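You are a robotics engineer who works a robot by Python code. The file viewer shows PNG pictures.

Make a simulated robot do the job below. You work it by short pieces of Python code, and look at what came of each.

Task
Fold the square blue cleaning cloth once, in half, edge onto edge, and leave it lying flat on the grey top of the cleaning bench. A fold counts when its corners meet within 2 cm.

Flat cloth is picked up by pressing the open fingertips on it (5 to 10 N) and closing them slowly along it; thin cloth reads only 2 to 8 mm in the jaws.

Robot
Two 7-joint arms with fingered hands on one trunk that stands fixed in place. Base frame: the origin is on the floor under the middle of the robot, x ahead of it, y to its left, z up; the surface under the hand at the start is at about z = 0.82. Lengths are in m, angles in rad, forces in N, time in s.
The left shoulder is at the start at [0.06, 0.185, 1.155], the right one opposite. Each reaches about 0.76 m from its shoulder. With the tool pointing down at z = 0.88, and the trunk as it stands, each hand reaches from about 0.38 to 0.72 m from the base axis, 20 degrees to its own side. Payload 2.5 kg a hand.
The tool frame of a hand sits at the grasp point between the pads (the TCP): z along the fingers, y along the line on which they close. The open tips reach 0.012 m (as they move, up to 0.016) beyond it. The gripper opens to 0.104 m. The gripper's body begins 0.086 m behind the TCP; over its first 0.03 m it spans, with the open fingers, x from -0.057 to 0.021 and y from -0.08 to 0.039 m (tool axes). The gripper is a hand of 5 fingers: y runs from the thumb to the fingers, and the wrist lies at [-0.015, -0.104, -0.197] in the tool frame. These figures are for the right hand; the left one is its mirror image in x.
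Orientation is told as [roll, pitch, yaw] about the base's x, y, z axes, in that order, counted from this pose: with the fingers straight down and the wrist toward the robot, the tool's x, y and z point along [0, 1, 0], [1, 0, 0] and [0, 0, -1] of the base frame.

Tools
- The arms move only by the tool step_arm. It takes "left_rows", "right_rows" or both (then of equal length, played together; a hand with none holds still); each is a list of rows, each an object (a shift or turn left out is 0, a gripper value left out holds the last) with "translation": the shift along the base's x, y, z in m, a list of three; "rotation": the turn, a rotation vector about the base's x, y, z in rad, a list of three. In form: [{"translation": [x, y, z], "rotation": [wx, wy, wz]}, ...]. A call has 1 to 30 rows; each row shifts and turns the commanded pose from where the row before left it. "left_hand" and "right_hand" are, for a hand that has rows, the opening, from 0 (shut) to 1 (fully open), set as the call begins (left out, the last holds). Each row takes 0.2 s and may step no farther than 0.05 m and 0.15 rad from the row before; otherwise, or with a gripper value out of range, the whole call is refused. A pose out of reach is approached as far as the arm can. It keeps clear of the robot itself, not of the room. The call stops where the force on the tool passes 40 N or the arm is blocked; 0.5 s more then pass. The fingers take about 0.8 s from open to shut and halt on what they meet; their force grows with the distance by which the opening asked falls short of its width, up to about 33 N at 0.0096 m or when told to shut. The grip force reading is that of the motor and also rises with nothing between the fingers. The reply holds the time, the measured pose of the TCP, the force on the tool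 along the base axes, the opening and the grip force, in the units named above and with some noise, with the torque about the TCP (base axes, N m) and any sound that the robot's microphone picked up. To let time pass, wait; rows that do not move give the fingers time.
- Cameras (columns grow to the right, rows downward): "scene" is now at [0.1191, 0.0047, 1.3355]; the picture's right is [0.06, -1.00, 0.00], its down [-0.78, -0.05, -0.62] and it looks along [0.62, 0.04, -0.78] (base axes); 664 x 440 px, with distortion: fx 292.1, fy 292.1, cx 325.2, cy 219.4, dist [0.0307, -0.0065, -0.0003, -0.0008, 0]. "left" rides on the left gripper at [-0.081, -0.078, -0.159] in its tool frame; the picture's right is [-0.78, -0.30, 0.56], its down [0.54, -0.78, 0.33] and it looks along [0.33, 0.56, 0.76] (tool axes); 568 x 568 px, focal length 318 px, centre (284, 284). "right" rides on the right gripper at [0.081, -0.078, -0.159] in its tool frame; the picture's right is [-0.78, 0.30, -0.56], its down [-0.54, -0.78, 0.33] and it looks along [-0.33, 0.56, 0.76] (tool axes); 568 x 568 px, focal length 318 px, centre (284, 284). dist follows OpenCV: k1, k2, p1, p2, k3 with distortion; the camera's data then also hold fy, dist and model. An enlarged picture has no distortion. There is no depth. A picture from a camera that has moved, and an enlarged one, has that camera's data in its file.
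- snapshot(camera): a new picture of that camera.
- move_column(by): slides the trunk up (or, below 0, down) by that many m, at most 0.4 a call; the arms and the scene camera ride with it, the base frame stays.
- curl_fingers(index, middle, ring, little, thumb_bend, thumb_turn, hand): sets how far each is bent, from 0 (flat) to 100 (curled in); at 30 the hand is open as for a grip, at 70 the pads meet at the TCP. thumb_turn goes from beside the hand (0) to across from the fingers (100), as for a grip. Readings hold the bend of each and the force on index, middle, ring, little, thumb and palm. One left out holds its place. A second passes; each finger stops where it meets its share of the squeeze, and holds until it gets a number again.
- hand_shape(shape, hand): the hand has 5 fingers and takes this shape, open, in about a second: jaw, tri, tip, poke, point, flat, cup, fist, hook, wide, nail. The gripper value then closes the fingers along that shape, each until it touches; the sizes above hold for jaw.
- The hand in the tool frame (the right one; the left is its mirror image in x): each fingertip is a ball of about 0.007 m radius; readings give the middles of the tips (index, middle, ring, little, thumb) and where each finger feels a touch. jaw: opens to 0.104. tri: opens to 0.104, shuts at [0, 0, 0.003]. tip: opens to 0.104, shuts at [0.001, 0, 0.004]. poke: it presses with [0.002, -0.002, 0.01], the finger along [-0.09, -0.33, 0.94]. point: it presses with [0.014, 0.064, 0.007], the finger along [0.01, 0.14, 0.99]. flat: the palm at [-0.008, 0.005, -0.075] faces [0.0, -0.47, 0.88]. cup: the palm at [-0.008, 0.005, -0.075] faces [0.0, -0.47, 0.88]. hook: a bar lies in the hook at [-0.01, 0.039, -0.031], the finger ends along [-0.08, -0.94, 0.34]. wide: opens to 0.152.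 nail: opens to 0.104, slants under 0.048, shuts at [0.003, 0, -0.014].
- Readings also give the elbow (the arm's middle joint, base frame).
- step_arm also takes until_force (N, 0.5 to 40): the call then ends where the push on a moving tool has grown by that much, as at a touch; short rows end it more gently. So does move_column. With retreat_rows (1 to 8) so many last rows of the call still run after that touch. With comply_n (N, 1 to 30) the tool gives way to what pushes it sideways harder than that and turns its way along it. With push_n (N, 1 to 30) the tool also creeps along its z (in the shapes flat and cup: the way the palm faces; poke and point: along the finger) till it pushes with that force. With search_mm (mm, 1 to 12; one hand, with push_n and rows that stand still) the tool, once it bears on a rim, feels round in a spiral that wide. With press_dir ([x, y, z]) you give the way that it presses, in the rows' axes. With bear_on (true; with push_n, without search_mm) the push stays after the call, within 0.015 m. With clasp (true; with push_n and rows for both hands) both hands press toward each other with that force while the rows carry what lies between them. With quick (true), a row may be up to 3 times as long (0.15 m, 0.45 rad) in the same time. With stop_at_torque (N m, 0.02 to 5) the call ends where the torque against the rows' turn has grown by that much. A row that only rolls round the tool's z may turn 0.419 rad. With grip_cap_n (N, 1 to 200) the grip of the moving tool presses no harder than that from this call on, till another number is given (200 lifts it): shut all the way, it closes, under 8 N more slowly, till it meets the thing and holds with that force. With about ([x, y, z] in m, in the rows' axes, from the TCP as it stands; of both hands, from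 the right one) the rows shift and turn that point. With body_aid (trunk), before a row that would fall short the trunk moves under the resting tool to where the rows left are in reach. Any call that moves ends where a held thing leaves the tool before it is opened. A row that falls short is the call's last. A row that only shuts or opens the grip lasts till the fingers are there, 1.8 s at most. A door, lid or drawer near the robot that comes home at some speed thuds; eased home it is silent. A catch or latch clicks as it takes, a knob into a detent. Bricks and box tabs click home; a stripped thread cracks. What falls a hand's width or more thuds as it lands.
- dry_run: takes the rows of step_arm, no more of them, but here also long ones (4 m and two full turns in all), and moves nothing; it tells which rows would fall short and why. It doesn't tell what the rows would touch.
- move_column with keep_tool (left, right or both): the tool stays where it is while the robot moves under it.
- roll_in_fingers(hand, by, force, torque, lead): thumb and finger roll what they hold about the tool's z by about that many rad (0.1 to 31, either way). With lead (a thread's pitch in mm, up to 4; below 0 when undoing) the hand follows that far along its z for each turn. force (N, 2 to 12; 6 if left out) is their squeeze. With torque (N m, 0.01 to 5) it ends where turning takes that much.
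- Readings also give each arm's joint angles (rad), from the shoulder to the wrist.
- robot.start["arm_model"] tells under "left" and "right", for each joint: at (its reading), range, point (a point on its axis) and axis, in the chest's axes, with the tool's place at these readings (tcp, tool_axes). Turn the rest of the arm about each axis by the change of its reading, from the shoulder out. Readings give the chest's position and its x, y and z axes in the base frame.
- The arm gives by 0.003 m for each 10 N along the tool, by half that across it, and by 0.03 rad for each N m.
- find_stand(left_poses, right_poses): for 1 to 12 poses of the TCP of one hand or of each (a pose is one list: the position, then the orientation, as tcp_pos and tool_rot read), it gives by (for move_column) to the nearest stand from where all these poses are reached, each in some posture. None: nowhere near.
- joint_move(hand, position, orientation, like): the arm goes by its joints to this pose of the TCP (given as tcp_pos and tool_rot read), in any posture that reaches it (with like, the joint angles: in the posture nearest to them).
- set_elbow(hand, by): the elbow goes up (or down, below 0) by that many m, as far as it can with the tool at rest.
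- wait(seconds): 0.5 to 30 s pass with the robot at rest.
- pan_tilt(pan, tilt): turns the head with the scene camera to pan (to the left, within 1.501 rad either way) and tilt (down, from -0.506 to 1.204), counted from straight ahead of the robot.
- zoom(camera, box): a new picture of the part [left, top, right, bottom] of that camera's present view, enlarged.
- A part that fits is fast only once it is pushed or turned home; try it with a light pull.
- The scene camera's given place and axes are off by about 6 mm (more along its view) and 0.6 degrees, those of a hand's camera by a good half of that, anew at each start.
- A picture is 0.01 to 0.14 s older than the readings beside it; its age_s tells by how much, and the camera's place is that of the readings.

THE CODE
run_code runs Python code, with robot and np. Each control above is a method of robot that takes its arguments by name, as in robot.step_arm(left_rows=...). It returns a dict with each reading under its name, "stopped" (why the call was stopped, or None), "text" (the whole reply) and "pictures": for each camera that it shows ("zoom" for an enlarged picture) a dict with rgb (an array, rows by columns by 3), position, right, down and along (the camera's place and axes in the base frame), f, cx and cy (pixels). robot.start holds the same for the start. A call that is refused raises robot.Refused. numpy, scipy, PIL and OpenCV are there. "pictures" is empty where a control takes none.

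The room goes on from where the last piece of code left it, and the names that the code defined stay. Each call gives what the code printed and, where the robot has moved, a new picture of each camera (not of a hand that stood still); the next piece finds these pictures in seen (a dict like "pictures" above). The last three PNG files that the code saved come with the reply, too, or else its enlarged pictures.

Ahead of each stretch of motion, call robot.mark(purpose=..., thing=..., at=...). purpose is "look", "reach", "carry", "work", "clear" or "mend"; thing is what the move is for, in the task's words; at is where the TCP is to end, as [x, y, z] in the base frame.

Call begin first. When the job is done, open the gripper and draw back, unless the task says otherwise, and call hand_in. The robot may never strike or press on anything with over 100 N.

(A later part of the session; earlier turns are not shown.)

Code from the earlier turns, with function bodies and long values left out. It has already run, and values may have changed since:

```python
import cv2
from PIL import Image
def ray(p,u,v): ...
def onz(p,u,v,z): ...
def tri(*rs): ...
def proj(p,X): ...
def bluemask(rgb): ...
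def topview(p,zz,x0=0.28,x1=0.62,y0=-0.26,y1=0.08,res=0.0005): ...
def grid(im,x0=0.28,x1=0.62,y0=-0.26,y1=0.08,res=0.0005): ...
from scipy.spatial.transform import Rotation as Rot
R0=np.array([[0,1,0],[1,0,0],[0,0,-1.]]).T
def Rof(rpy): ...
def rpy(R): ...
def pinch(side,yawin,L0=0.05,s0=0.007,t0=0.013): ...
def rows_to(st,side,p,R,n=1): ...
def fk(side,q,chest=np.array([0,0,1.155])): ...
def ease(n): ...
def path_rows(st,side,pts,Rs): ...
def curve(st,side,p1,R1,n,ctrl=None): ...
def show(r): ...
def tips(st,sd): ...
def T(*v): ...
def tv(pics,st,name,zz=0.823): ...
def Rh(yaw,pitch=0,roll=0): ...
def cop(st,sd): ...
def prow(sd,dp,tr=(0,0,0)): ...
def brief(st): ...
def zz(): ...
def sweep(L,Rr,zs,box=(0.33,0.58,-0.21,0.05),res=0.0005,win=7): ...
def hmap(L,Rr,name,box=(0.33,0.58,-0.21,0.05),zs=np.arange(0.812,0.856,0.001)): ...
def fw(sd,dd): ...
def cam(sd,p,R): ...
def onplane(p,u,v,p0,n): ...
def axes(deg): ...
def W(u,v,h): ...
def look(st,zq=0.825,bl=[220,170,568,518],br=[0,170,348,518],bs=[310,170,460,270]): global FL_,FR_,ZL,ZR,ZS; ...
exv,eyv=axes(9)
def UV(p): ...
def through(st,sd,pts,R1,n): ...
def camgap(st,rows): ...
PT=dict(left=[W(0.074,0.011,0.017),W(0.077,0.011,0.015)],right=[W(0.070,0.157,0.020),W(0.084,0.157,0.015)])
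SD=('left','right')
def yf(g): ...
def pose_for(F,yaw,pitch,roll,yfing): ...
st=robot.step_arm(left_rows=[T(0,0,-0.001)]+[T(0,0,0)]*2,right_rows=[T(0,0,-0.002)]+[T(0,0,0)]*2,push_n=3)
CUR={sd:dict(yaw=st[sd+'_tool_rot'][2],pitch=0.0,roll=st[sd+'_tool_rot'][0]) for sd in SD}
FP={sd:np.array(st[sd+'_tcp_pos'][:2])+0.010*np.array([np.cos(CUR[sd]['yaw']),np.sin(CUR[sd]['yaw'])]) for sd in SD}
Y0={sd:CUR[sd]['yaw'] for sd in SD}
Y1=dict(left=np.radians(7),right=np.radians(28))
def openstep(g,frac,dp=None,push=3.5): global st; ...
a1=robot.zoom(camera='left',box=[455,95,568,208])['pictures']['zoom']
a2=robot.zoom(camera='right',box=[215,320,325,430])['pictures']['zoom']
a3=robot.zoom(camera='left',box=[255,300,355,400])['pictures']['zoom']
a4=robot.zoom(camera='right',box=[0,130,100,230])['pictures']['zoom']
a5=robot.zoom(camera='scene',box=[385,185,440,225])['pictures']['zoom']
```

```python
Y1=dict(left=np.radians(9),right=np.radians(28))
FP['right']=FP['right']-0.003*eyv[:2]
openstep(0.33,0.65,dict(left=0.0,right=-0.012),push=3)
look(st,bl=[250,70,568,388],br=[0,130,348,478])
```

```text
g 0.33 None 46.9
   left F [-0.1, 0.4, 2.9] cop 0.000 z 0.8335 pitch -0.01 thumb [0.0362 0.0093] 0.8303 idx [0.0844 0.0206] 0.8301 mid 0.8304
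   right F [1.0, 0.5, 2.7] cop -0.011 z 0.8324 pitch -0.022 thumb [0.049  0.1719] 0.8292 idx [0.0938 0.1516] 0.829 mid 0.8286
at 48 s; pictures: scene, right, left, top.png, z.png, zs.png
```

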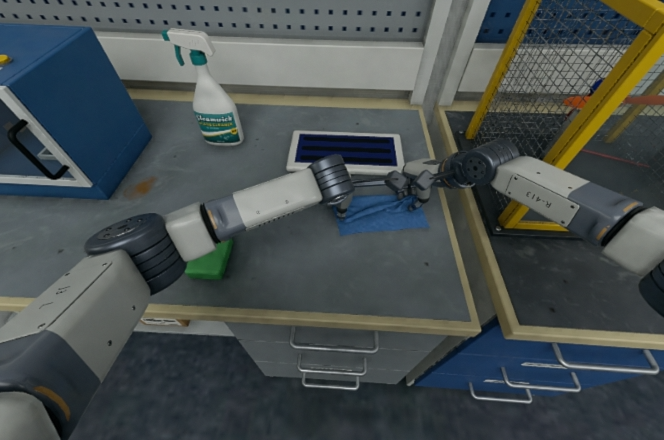

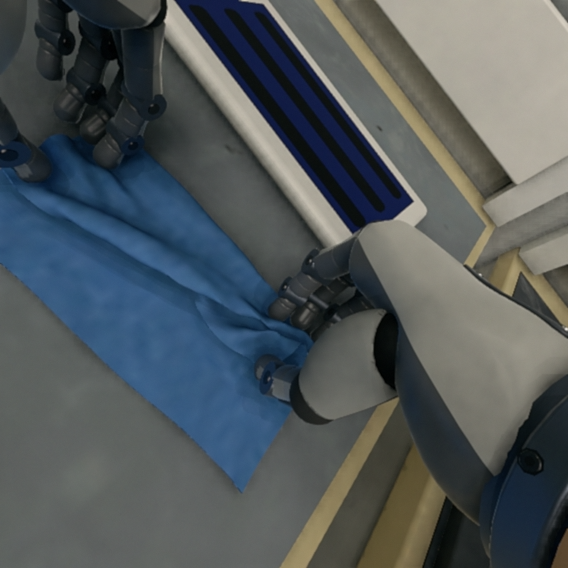

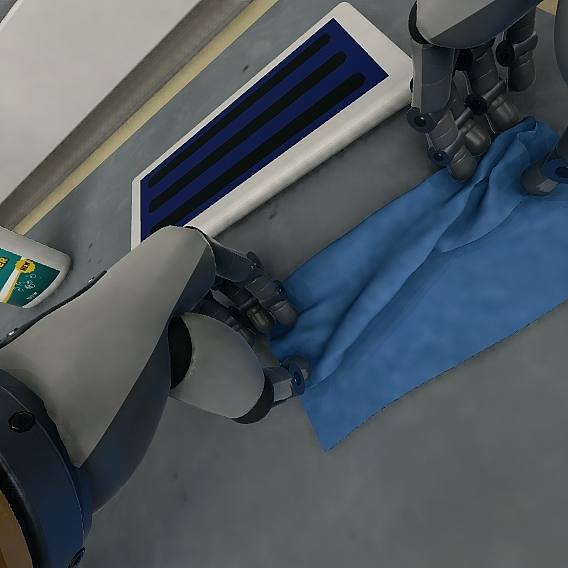

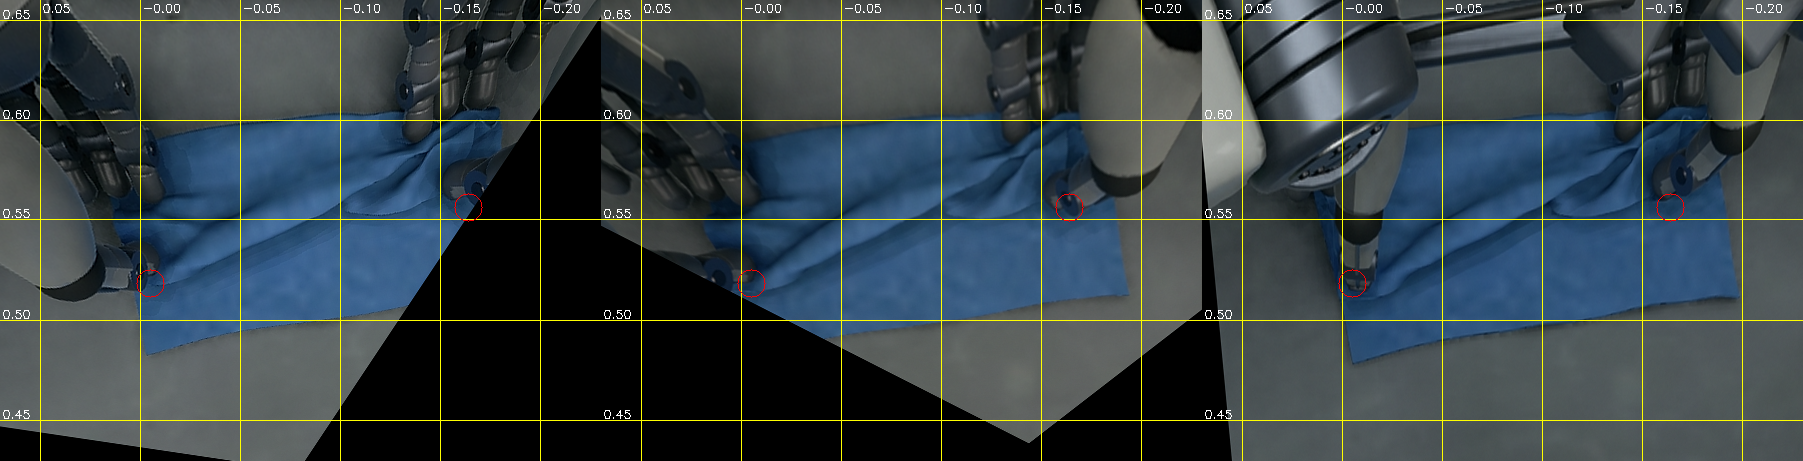

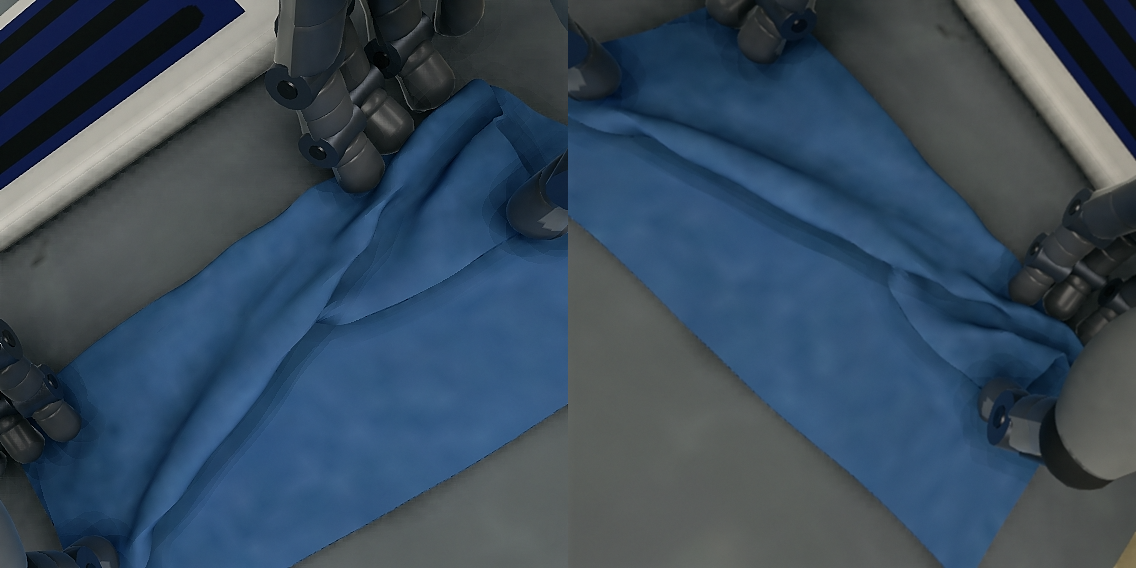

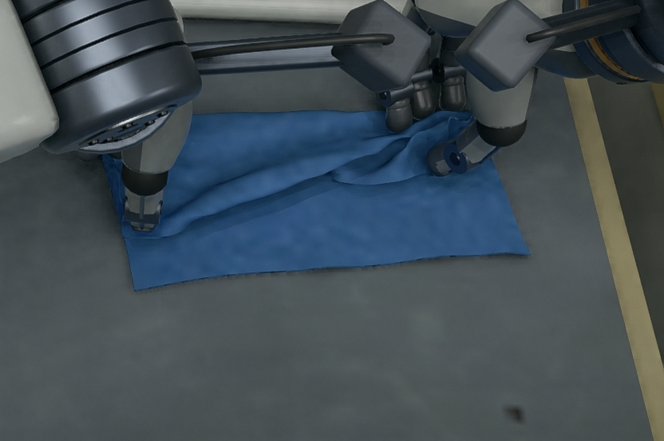

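```python
print(st['text'])
sn=robot.snapshot(camera='right');print(sn['text'])
```

```text
clock: 46.9
left_tcp_pos: [0.5434, -0.0037, 0.8335]
left_tool_rot: [-0.067, -0.01, 0.055]
left_force: [-0.1, 0.4, 2.9]
left_torque: [0.0, 0.0, 0.0]
left_width: 0.0356
left_grasp_force: 0.1
left_shape: jaw
left_bend: [57.0, 57.0, 57.0, 57.0, 55.0, 100.0]
left_finger forces: [0.0, 0.0, 0.1, 0.0, 0.0, 0.0]
left_fingertips: [[-0.0065, 0.0238, 0.0041], [0.0107, 0.0236, 0.0026], [0.0283, 0.0247, 0.0], [0.0427, 0.0257, -0.0116], [-0.0002, -0.0253, 0.003]]
left_joint angles: [1.063, 0.271, -1.304, 1.412, 0.49, -1.278, 1.223]
left_elbow: [0.2938, 0.2363, 1.0304]
right_tcp_pos: [0.5777, -0.1533, 0.8324]
right_tool_rot: [0.072, -0.022, 0.455]
right_force: [1.0, 0.5, 2.7]
right_torque: [-0.02, 0.01, 0.04]
right_width: 0.0372
right_grasp_force: 2.3
right_shape: jaw
right_bend: [56.0, 55.0, 57.0, 57.0, 56.0, 100.0]
right_finger forces: [0.0, 0.1, 0.0, 0.0, 0.0, 0.0]
right_fingertips: [[0.0057, 0.0247, 0.0044], [-0.0098, 0.0266, 0.0037], [-0.0271, 0.0249, 0.0011], [-0.0437, 0.0258, -0.0121], [-0.0005, -0.0241, 0.0026]]
right_joint angles: [1.178, 0.693, -1.389, 1.246, -1.829, 0.737, -3.03]
right_elbow: [0.2661, -0.3418, 1.0709]
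left joints allow a turn about the tool's z of: [1.745, -1.222]
right joints allow a turn about the tool's z of: [1.92, 0.0]
trunk travel left (down, up): [-0.547, 0.393]
chest position: [-0.0, -0.0002, 1.155]
chest axes: [[1.0, 0.0, 0.0005], [0.0, 1.0, -0.0001], [-0.0005, 0.0001, 1.0]]
head pan, tilt: [0.059, 0.899]
taken
at 48 s; pictures: none, as the robot has not moved
```

```python
st=robot.wait(seconds=0.5);brief(st)
for sd in SD: print([UV(t) for t in tips(st,sd)])
a2=robot.zoom(camera='right',box=[190,270,350,430])['pictures']['zoom']
a5=robot.zoom(camera='scene',box=[385,185,440,225])['pictures']['zoom']
```

```text
None 48.4
left w 0.0265 gf 1.0 F [0.6, -0.6, 3.6] cop 0.007 [0.5442, -0.0037, 0.8335] [-0.067, -0.012, 0.055] [61.0, 59.0, 64.0, 64.0, 60.0, 100.0] [0.0, 0.0, 0.0, 0.0, 0.0, 0.1] 
     [[-0.006, 0.0195, 0.0037], [0.0108, 0.0222, 0.0029], [0.0274, 0.0149, 0.0001], [0.0415, 0.0183, -0.0118], [-0.0009, -0.0191, 0.0031]]
right w 0.0249 gf 1.0 F [0.7, 1.3, 3.0] cop 0.002 [0.578, -0.1537, 0.8325] [0.072, -0.024, 0.455] [60.0, 58.0, 63.0, 63.0, 62.0, 100.0] [0.0, 0.1, 0.0, 0.1, 0.1, 0.1] 
     [[0.0064, 0.0199, 0.0045], [-0.0106, 0.0232, 0.0042], [-0.0268, 0.0162, -0.0004], [-0.0419, 0.0181, -0.0109], [0.0014, -0.0167, 0.0036]]
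[array([0.081 , 0.0198]), array([0.0854, 0.0033]), array([ 0.0798, -0.0141]), array([ 0.0846, -0.0286]), array([0.0431, 0.0107])]
[array([0.0892, 0.1527]), array([0.0974, 0.168 ]), array([0.0954, 0.1858]), array([0.1017, 0.2005]), array([0.0557, 0.1683])]
at 48 s; pictures: scene, 163_zoom.png, 164_zoom.png
```

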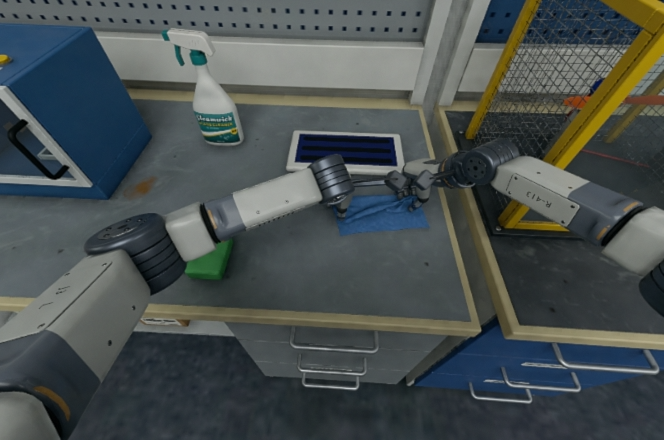

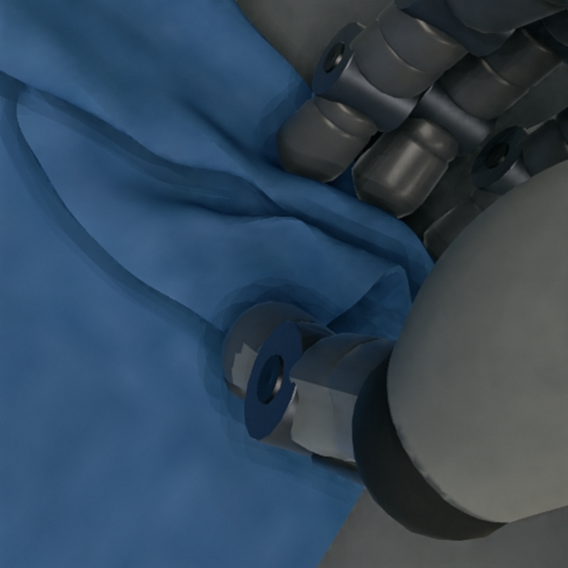

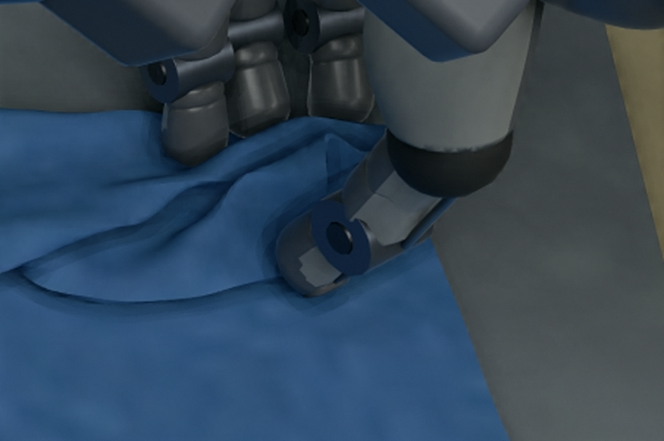

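```python
def thumb_rows(st,sd,tgt,R1,n,yth=None,z=None):
    # rows that carry the thumb tip's middle to tgt (x,y), the tool turning to R1
    tt0=np.array(st[sd+'_fingertips'][4]);tt1=tt0.copy()
    if yth is not None: tt1[1]=yth
    t0=tips(st,sd)[4];t1=np.r_[tgt[:2],t0[2] if z is None else z]
    Ra=Rof(st[sd+'_tool_rot']);dr=(R1*Ra.inv()).as_rotvec();ts=ease(n)[1:]
    Rs=[Rot.from_rotvec(dr*t)*Ra for t in ts]
    return path_rows(st,sd,[t0+(t1-t0)*t-R.as_matrix()@R0@(tt0+(tt1-tt0)*t) for t,R in zip(ts,Rs)],Rs)
RT=dict(left=Rh(np.radians(2),-0.22,np.radians(-4)),right=Rh(np.radians(26),-0.22,np.radians(4)))
rows={sd:thumb_rows(st,sd,tips(st,sd)[4],RT[sd],4) for sd in SD}
print(camgap(st,rows),robot.dry_run(left_rows=rows['left'],right_rows=rows['right'])['text'].split('\n')[0])
robot.mark(purpose='work',thing='draw the top corners of the blue cleaning cloth onto the lower ones',at=[0.545,-0.17,0.838])
st=robot.step_arm(left_rows=rows['left'],right_rows=rows['right'],left_hand=0.38,right_hand=0.38,push_n=2)
brief(st)
for sd in SD: print([UV(t) for t in tips(st,sd)],tips(st,sd)[:,2])
look(st,bl=[220,70,568,418],br=[0,100,348,448])
```

```text
[0.0518 0.0569 0.0619 0.0641] every row is in reach
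None 49.8
left w 0.0389 gf 0.0 F [1.9, 0.0, 5.1] cop -0.026 [0.5443, -0.0032, 0.8388] [-0.07, -0.215, 0.036] [55.0, 55.0, 55.0, 55.0, 55.0, 100.0] [0.0, 0.0, 0.0, 0.0, 0.1, 0.1] 
     [[-0.0062, 0.0276, 0.0038], [0.0104, 0.0266, 0.004], [0.0266, 0.0266, 0.0009], [0.0431, 0.0289, -0.0121], [-0.0006, -0.0268, 0.0027]]
right w 0.0408 gf 0.1 F [2.4, 2.3, 4.7] cop -0.019 [0.5774, -0.1538, 0.8378] [0.063, -0.221, 0.454] [55.0, 55.0, 54.0, 55.0, 54.0, 100.0] [0.0, 0.0, 0.1, 0.0, 0.0, 0.0] 
     [[0.0063, 0.0272, 0.0039], [-0.011, 0.0267, 0.0045], [-0.0273, 0.0276, 0.0009], [-0.0432, 0.0291, -0.0119], [-0.0001, -0.0272, 0.0018]]
[array([0.089 , 0.0208]), array([0.0903, 0.0043]), array([ 0.0919, -0.012 ]), array([ 0.0937, -0.0293]), array([0.0368, 0.0088])] [0.8414 0.8399 0.8418 0.8538 0.8305]
[array([0.0957, 0.1508]), array([0.1006, 0.1673]), array([0.1057, 0.183 ]), array([0.1095, 0.1992]), array([0.0465, 0.1726])] [0.8404 0.8386 0.8413 0.8531 0.8301]
at 50 s; pictures: scene, right, left, top.png, z.png, zs.png
```

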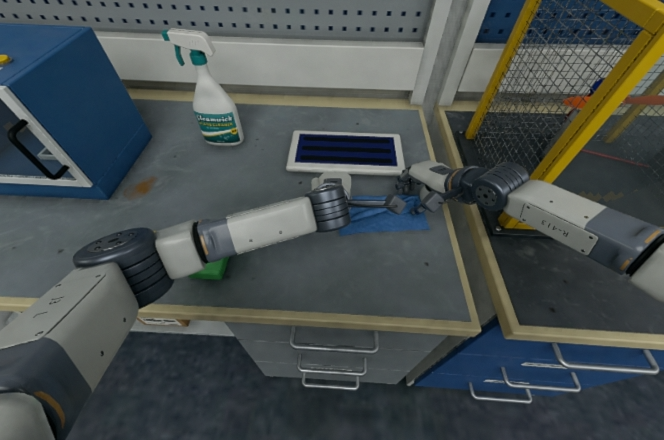

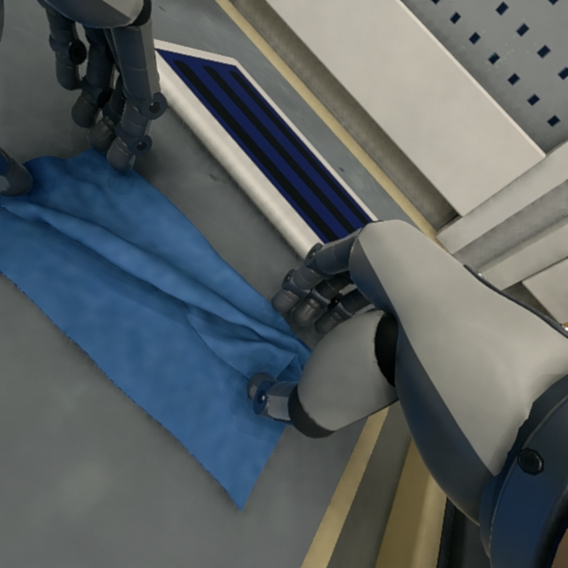

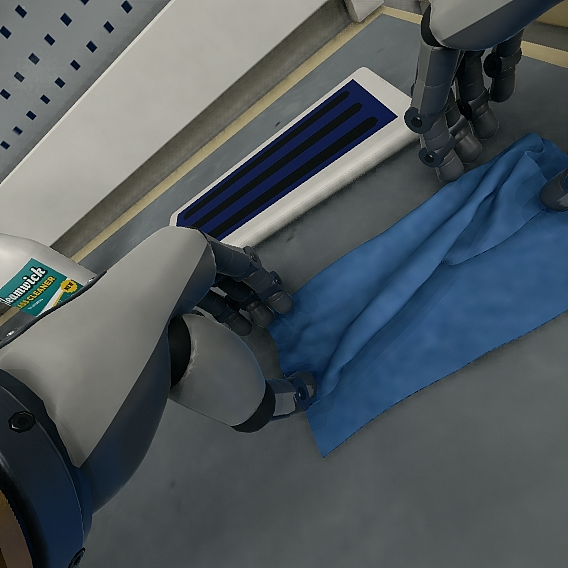

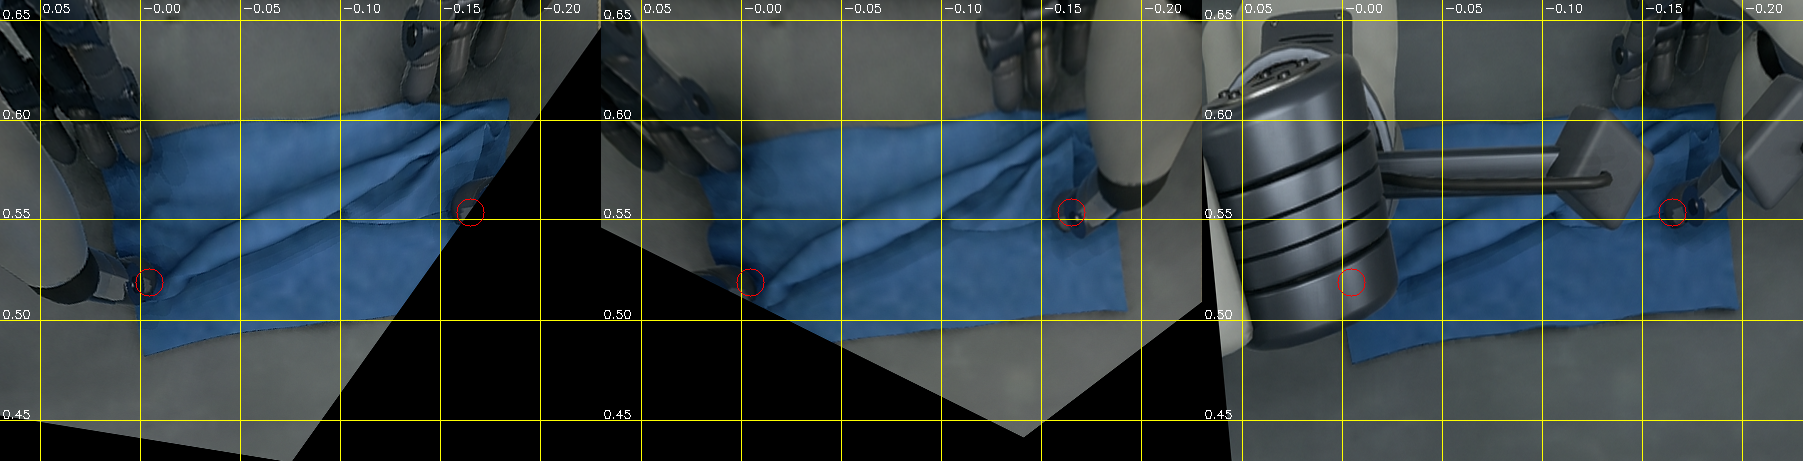

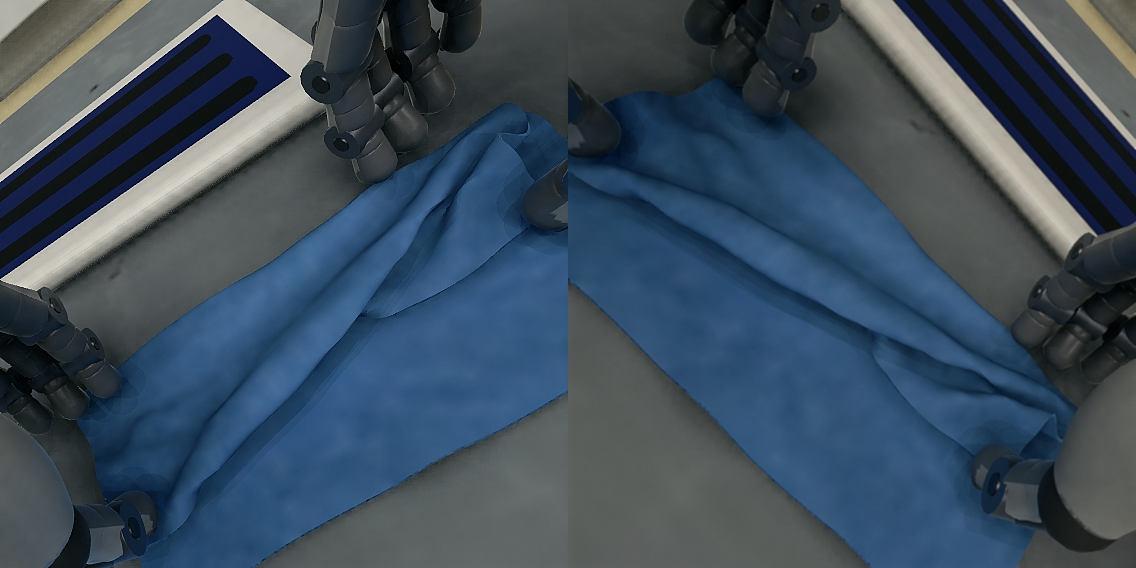

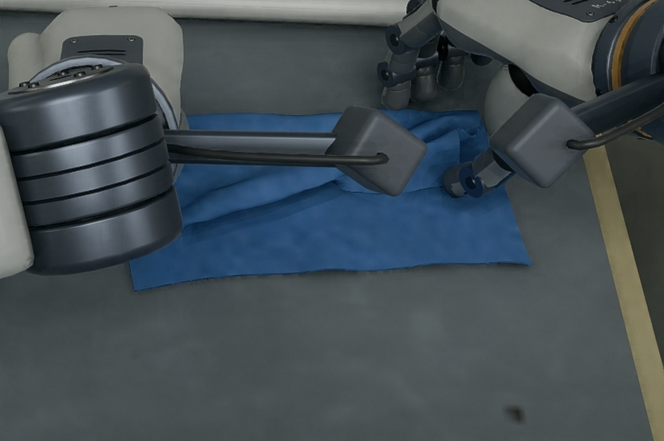

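```python
def close4(b1,b2,b3,b4,g=0.7):
    out=[robot.zoom(camera=c_,box=b_)['pictures']['zoom'] for c_,b_ in (b1,b2,b3,b4)]
    ims=[np.clip((p['rgb']/255.)**g*255,0,255).astype(np.uint8) for p in out]
    ims=[np.pad(i[:568,:568],((0,max(0,568-i.shape[0])),(0,0),(0,0))) for i in ims]
    Image.fromarray(np.vstack([np.hstack(ims[:2]),np.hstack(ims[2:])])).save('z.png');return out
A=close4(('left',[458,120,568,230]),('right',[215,325,325,435]),('left',[245,310,395,460]),('right',[0,130,130,260]))
```

```text
at 50 s; pictures: z.png
```

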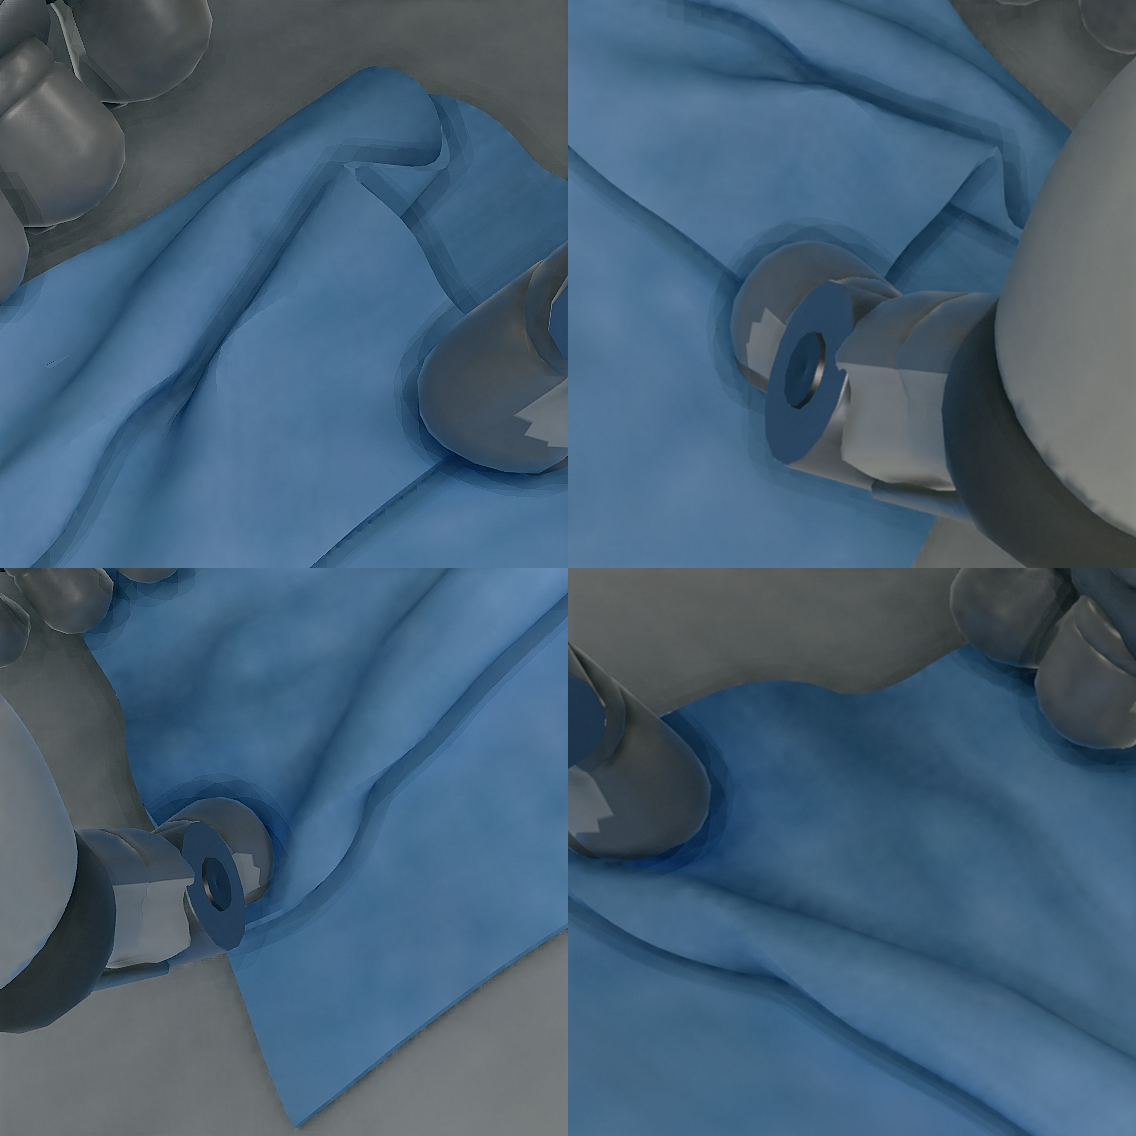

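```python
robot.mark(purpose='work',thing='draw the top corners of the blue cleaning cloth onto the lower ones',at=[0.585,-0.149,0.839])
st=robot.step_arm(right_rows=[T(0,0,0.005),T(0.004,0.002,0.004),T(0.005,0.003,0.0),T(0.001,0,-0.006)])
st=robot.step_arm(left_rows=[T(0,0,0)]*3,right_rows=[T(0,0,0)]*3,push_n=2)
brief(st)
tl,tr=tips(st,'left')[4],tips(st,'right')[4];print(tl,tr)
dl=-0.012*exv;dr_=np.array([-0.022,-0.014,0])
ts=np.diff(ease(5))
robot.mark(purpose='work',thing='draw the top corners of the blue cleaning cloth onto the lower ones',at=[float(v) for v in np.array(st['right_tcp_pos'])+dr_])
st=robot.step_arm(left_rows=[T(dl*t) for t in ts],right_rows=[T(dr_*t) for t in ts],push_n=2)
brief(st);print(tips(st,'left')[4],tips(st,'right')[4])
look(st,bl=[220,70,568,418],br=[0,100,348,448])
```

```text
None 53.0
left w 0.0402 gf 0.1 F [1.2, -0.1, 2.9] cop -0.033 [0.543, -0.0024, 0.8406] [-0.072, -0.214, 0.038] [55.0, 55.0, 55.0, 55.0, 54.0, 100.0] [0.0, 0.1, 0.1, 0.0, 0.0, 0.0] 
     [[-0.0062, 0.0276, 0.0038], [0.0104, 0.0266, 0.004], [0.0266, 0.0266, 0.0009], [0.0431, 0.0289, -0.0121], [-0.0002, -0.0295, 0.0024]]
right w 0.0399 gf 0.0 F [-0.1, 0.0, 1.0] cop -0.017 [0.5868, -0.149, 0.8384] [0.063, -0.215, 0.456] [55.0, 55.0, 55.0, 55.0, 55.0, 100.0] [0.1, 0.1, 0.1, 0.1, 0.0, 0.1] 
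     [[0.0063, 0.0272, 0.0039], [-0.011, 0.0267, 0.0045], [-0.0275, 0.0264, 0.0013], [-0.0418, 0.0307, -0.012], [0.0002, -0.0265, 0.0025]]
[ 0.5147 -0.0038  0.832 ] [ 0.5639 -0.1598  0.8303]
None 54.5
left w 0.0386 gf 0.0 F [-0.3, 1.5, 4.1] cop -0.026 [0.5304, -0.0037, 0.8393] [-0.07, -0.215, 0.036] [55.0, 55.0, 55.0, 55.0, 56.0, 100.0] [0.0, 0.0, 0.0, 0.0, 0.1, 0.0] 
     [[-0.0062, 0.0276, 0.0038], [0.0104, 0.0266, 0.004], [0.0266, 0.0266, 0.0009], [0.0431, 0.0289, -0.0121], [0.0007, -0.0265, 0.0037]]
right w 0.0387 gf 0.1 F [1.7, 1.2, 5.1] cop -0.023 [0.5662, -0.1624, 0.8372] [0.064, -0.221, 0.455] [55.0, 55.0, 55.0, 55.0, 56.0, 100.0] [0.1, 0.0, 0.0, 0.0, 0.0, 0.1] 
     [[0.0063, 0.0272, 0.0039], [-0.011, 0.0267, 0.0045], [-0.0275, 0.0264, 0.0013], [-0.0418, 0.0307, -0.012], [0.0012, -0.0248, 0.0032]]
[ 0.5053 -0.0042  0.83  ] [ 0.5445 -0.1715  0.8287]
at 54 s; pictures: scene, right, left, top.png, z.png, zs.png
```

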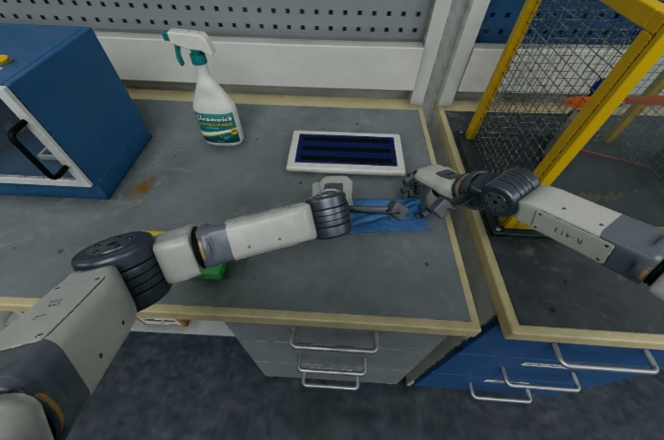

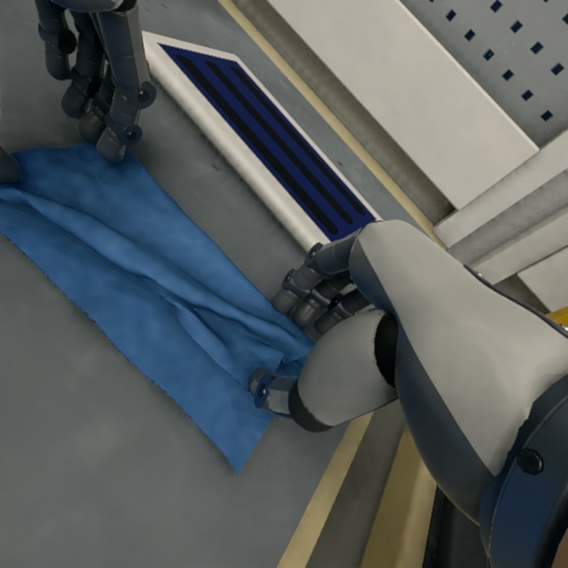

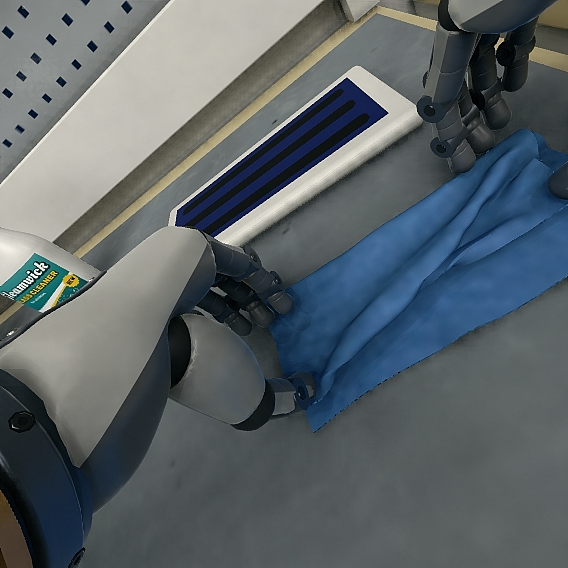

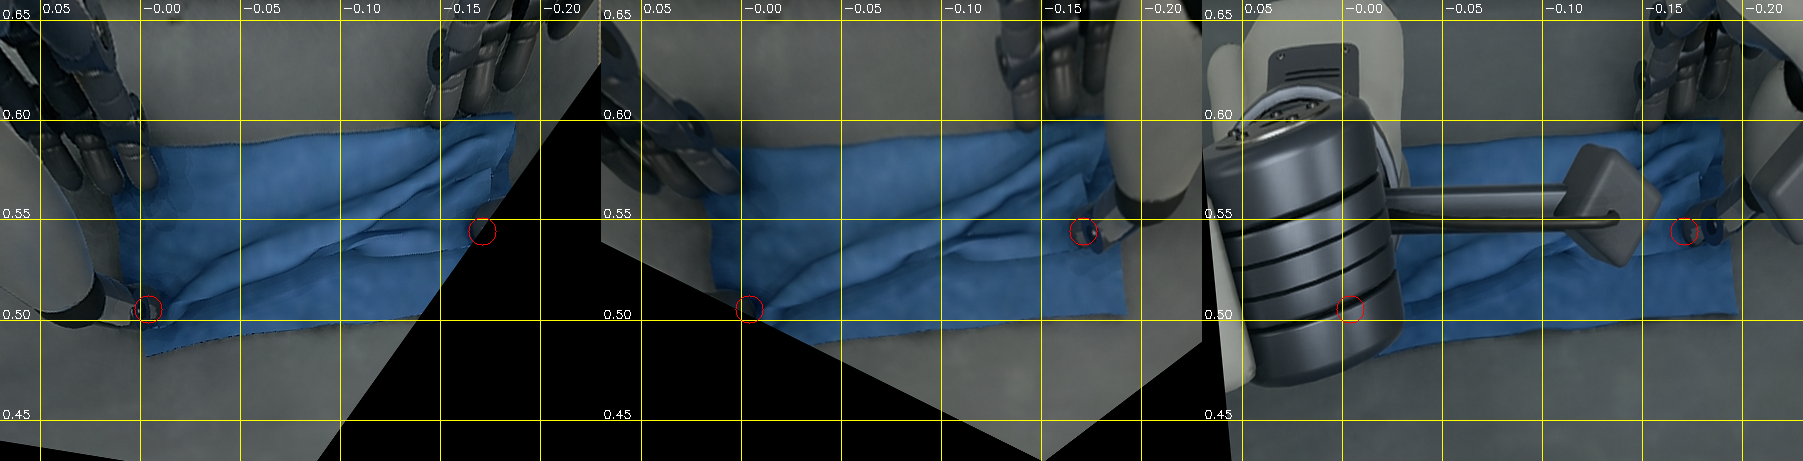

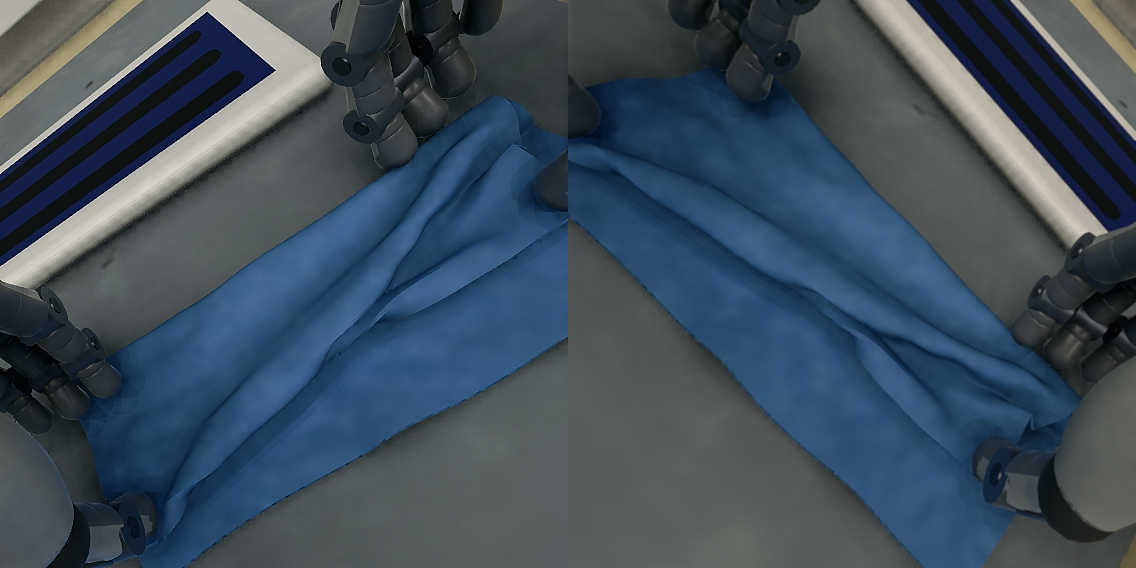

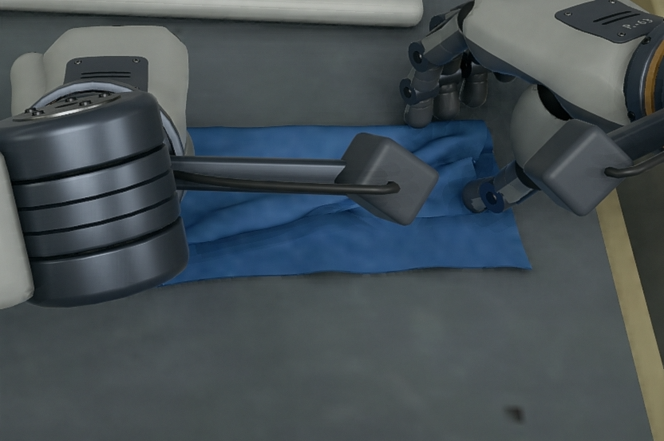

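```python
robot.mark(purpose='work',thing='pin the fold and pull out the pleats of the blue cleaning cloth',at=[0.566,-0.162,0.833])
st=robot.curl_fingers(index=64,middle=66,ring=66,little=62,hand='right')
print(st['right_fingertips'],[UV(t) for t in tips(st,'right')],st['right_force'])
rows=dict(right=thumb_rows(st,'right',tips(st,'right')[4],Rh(np.radians(26),0.0,np.radians(1)),4)+[T(0,0,0)]*2)
print(camgap(st,rows),robot.dry_run(right_rows=rows['right'])['text'].split('\n')[0])
```

```text
[[0.0065, 0.0151, 0.0042], [-0.011, 0.0129, 0.0044], [-0.0269, 0.0133, 0.0008], [-0.0432, 0.0204, -0.0123], [0.0001, -0.0262, 0.0026]] [array([0.0722, 0.1607]), array([0.0755, 0.1779]), array([0.0801, 0.1933]), array([0.0892, 0.2084]), array([0.0353, 0.1788])] [1.2, 1.8, 5.3]
[0.0695 0.0655 0.064  0.0641 0.0641 0.0641] every row is in reach
at 56 s; pictures: scene, right
```

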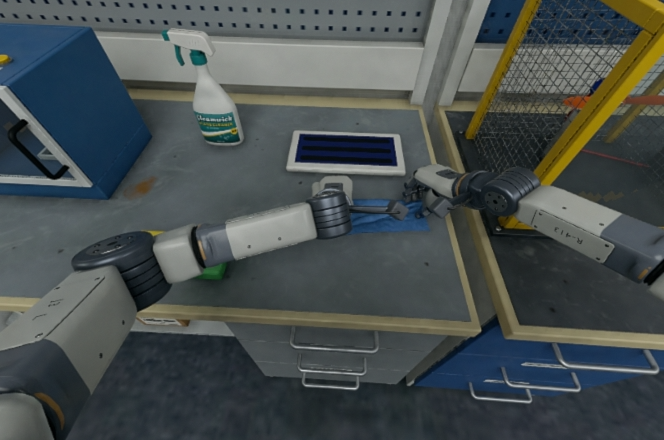

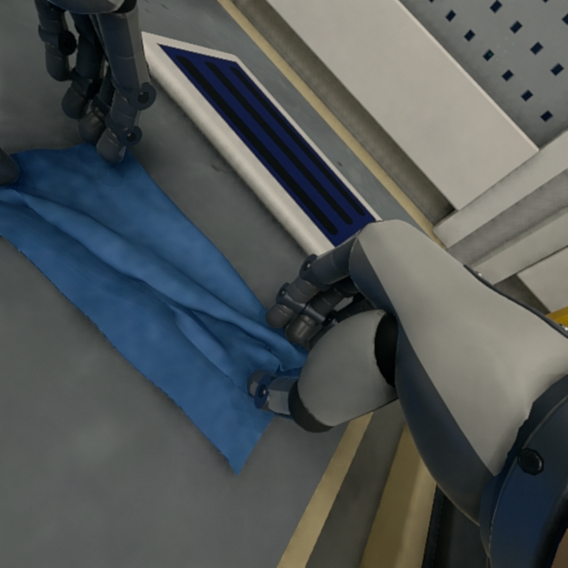

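```python
A=close4(('left',[420,100,568,248]),('right',[190,270,350,430]),('scene',[385,180,440,235]),('left',[245,310,395,460]))
for p,k in ((A[0],0),(A[1],1),(A[2],2)):
    print([proj(p,np.r_[t[:2],0.826]).round() for t in tips(st,'right')[[0,1,2,4]]])
```

```text
[array([258., 318.]), array([343., 237.]), array([411., 161.]), array([599., 335.])]
[array([276., 202.]), array([350., 254.]), array([417., 293.]), array([255., 415.])]
[array([263., 191.]), array([318., 178.]), array([366., 163.]), array([362., 285.])]
at 56 s; pictures: z.png
```

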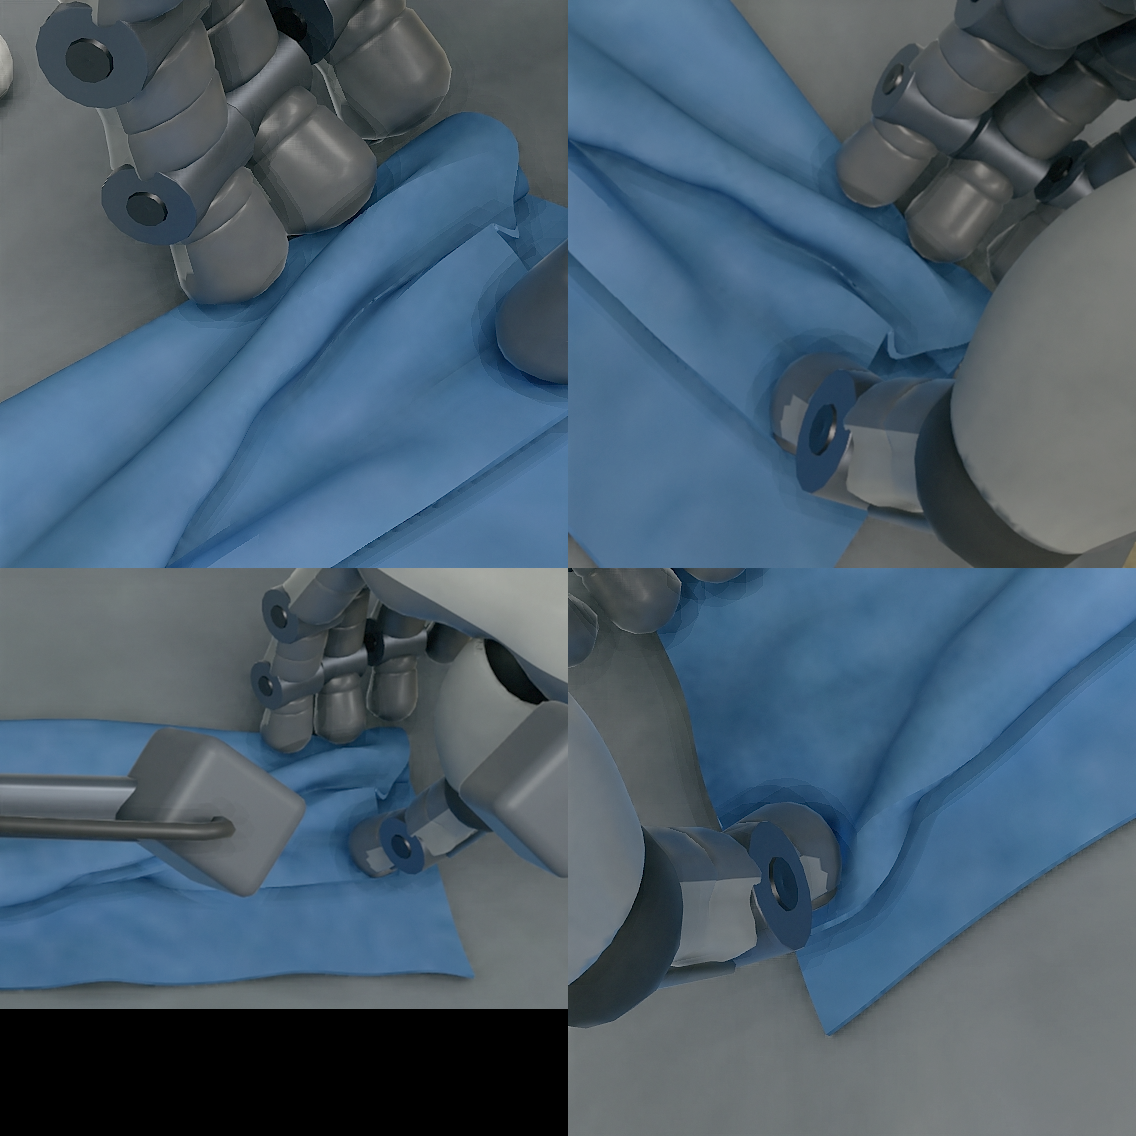

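```python
st=robot.step_arm(right_rows=rows['right'],push_n=6)
brief(st);print([UV(t) for t in tips(st,'right')],tips(st,'right')[:,2])
c0=cop(st,'right')
if -0.022<c0<0.008:
    st=robot.curl_fingers(thumb_bend=43,hand='right')
    brief(st);print([UV(t) for t in tips(st,'right')],tips(st,'right')[:,2])
look(st,bl=[220,70,568,418],br=[0,100,348,448])
```

```text
None 57.1
left w 0.0388 gf 0.1 F [0.7, 1.1, 4.7] cop -0.029 [0.5304, -0.0039, 0.8396] [-0.069, -0.215, 0.034] [55.0, 55.0, 55.0, 55.0, 56.0, 100.0] [0.0, 0.1, 0.1, 0.1, 0.1, 0.1] 
     [[-0.0062, 0.0276, 0.0038], [0.0104, 0.0266, 0.004], [0.0266, 0.0266, 0.0009], [0.0431, 0.0289, -0.0121], [0.0004, -0.0284, 0.0023]]
right w 0.0306 gf 0.0 F [1.3, 1.4, 5.2] cop -0.012 [0.5671, -0.1619, 0.8328] [0.02, 0.003, 0.457] [64.0, 67.0, 66.0, 62.0, 54.0, 100.0] [0.0, 0.1, 0.1, 0.1, 0.1, 0.1] 
     [[0.0065, 0.0151, 0.0042], [-0.0114, 0.0117, 0.0034], [-0.0269, 0.0133, 0.0008], [-0.0432, 0.0204, -0.0123], [0.0, -0.0312, 0.004]]
[array([0.0725, 0.1607]), array([0.0745, 0.1788]), array([0.0807, 0.1932]), array([0.0924, 0.2069]), array([0.0302, 0.1805])] [0.8287 0.8291 0.8314 0.8442 0.8289]
None 58.0
left w 0.0399 gf 0.1 F [0.9, 0.7, 2.5] cop -0.036 [0.5303, -0.0038, 0.8392] [-0.07, -0.213, 0.034] [55.0, 55.0, 55.0, 55.0, 54.0, 100.0] [0.1, 0.0, 0.0, 0.0, 0.0, 0.0] 
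     [[-0.0062, 0.0276, 0.0038], [0.0104, 0.0266, 0.004], [0.0266, 0.0266, 0.0009], [0.0431, 0.0289, -0.0121], [0.0004, -0.0284, 0.0023]]
right w 0.0415 gf 0.0 F [-0.1, 0.4, 4.4] cop 0.010 [0.5671, -0.1619, 0.8326] [0.02, -0.001, 0.458] [64.0, 67.0, 66.0, 62.0, 52.0, 100.0] [0.0, 0.0, 0.0, 0.0, 0.0, 0.0] 
     [[0.0065, 0.0151, 0.0042], [-0.0114, 0.0117, 0.0034], [-0.0269, 0.0133, 0.0008], [-0.0432, 0.0204, -0.0123], [-0.0001, -0.041, 0.0028]]
[array([0.0725, 0.1606]), array([0.0746, 0.1788]), array([0.0807, 0.1931]), array([0.0924, 0.2068]), array([0.0209, 0.1836])] [0.8285 0.829  0.8313 0.8441 0.8298]
at 58 s; pictures: scene, right, top.png, z.png, zs.png
```

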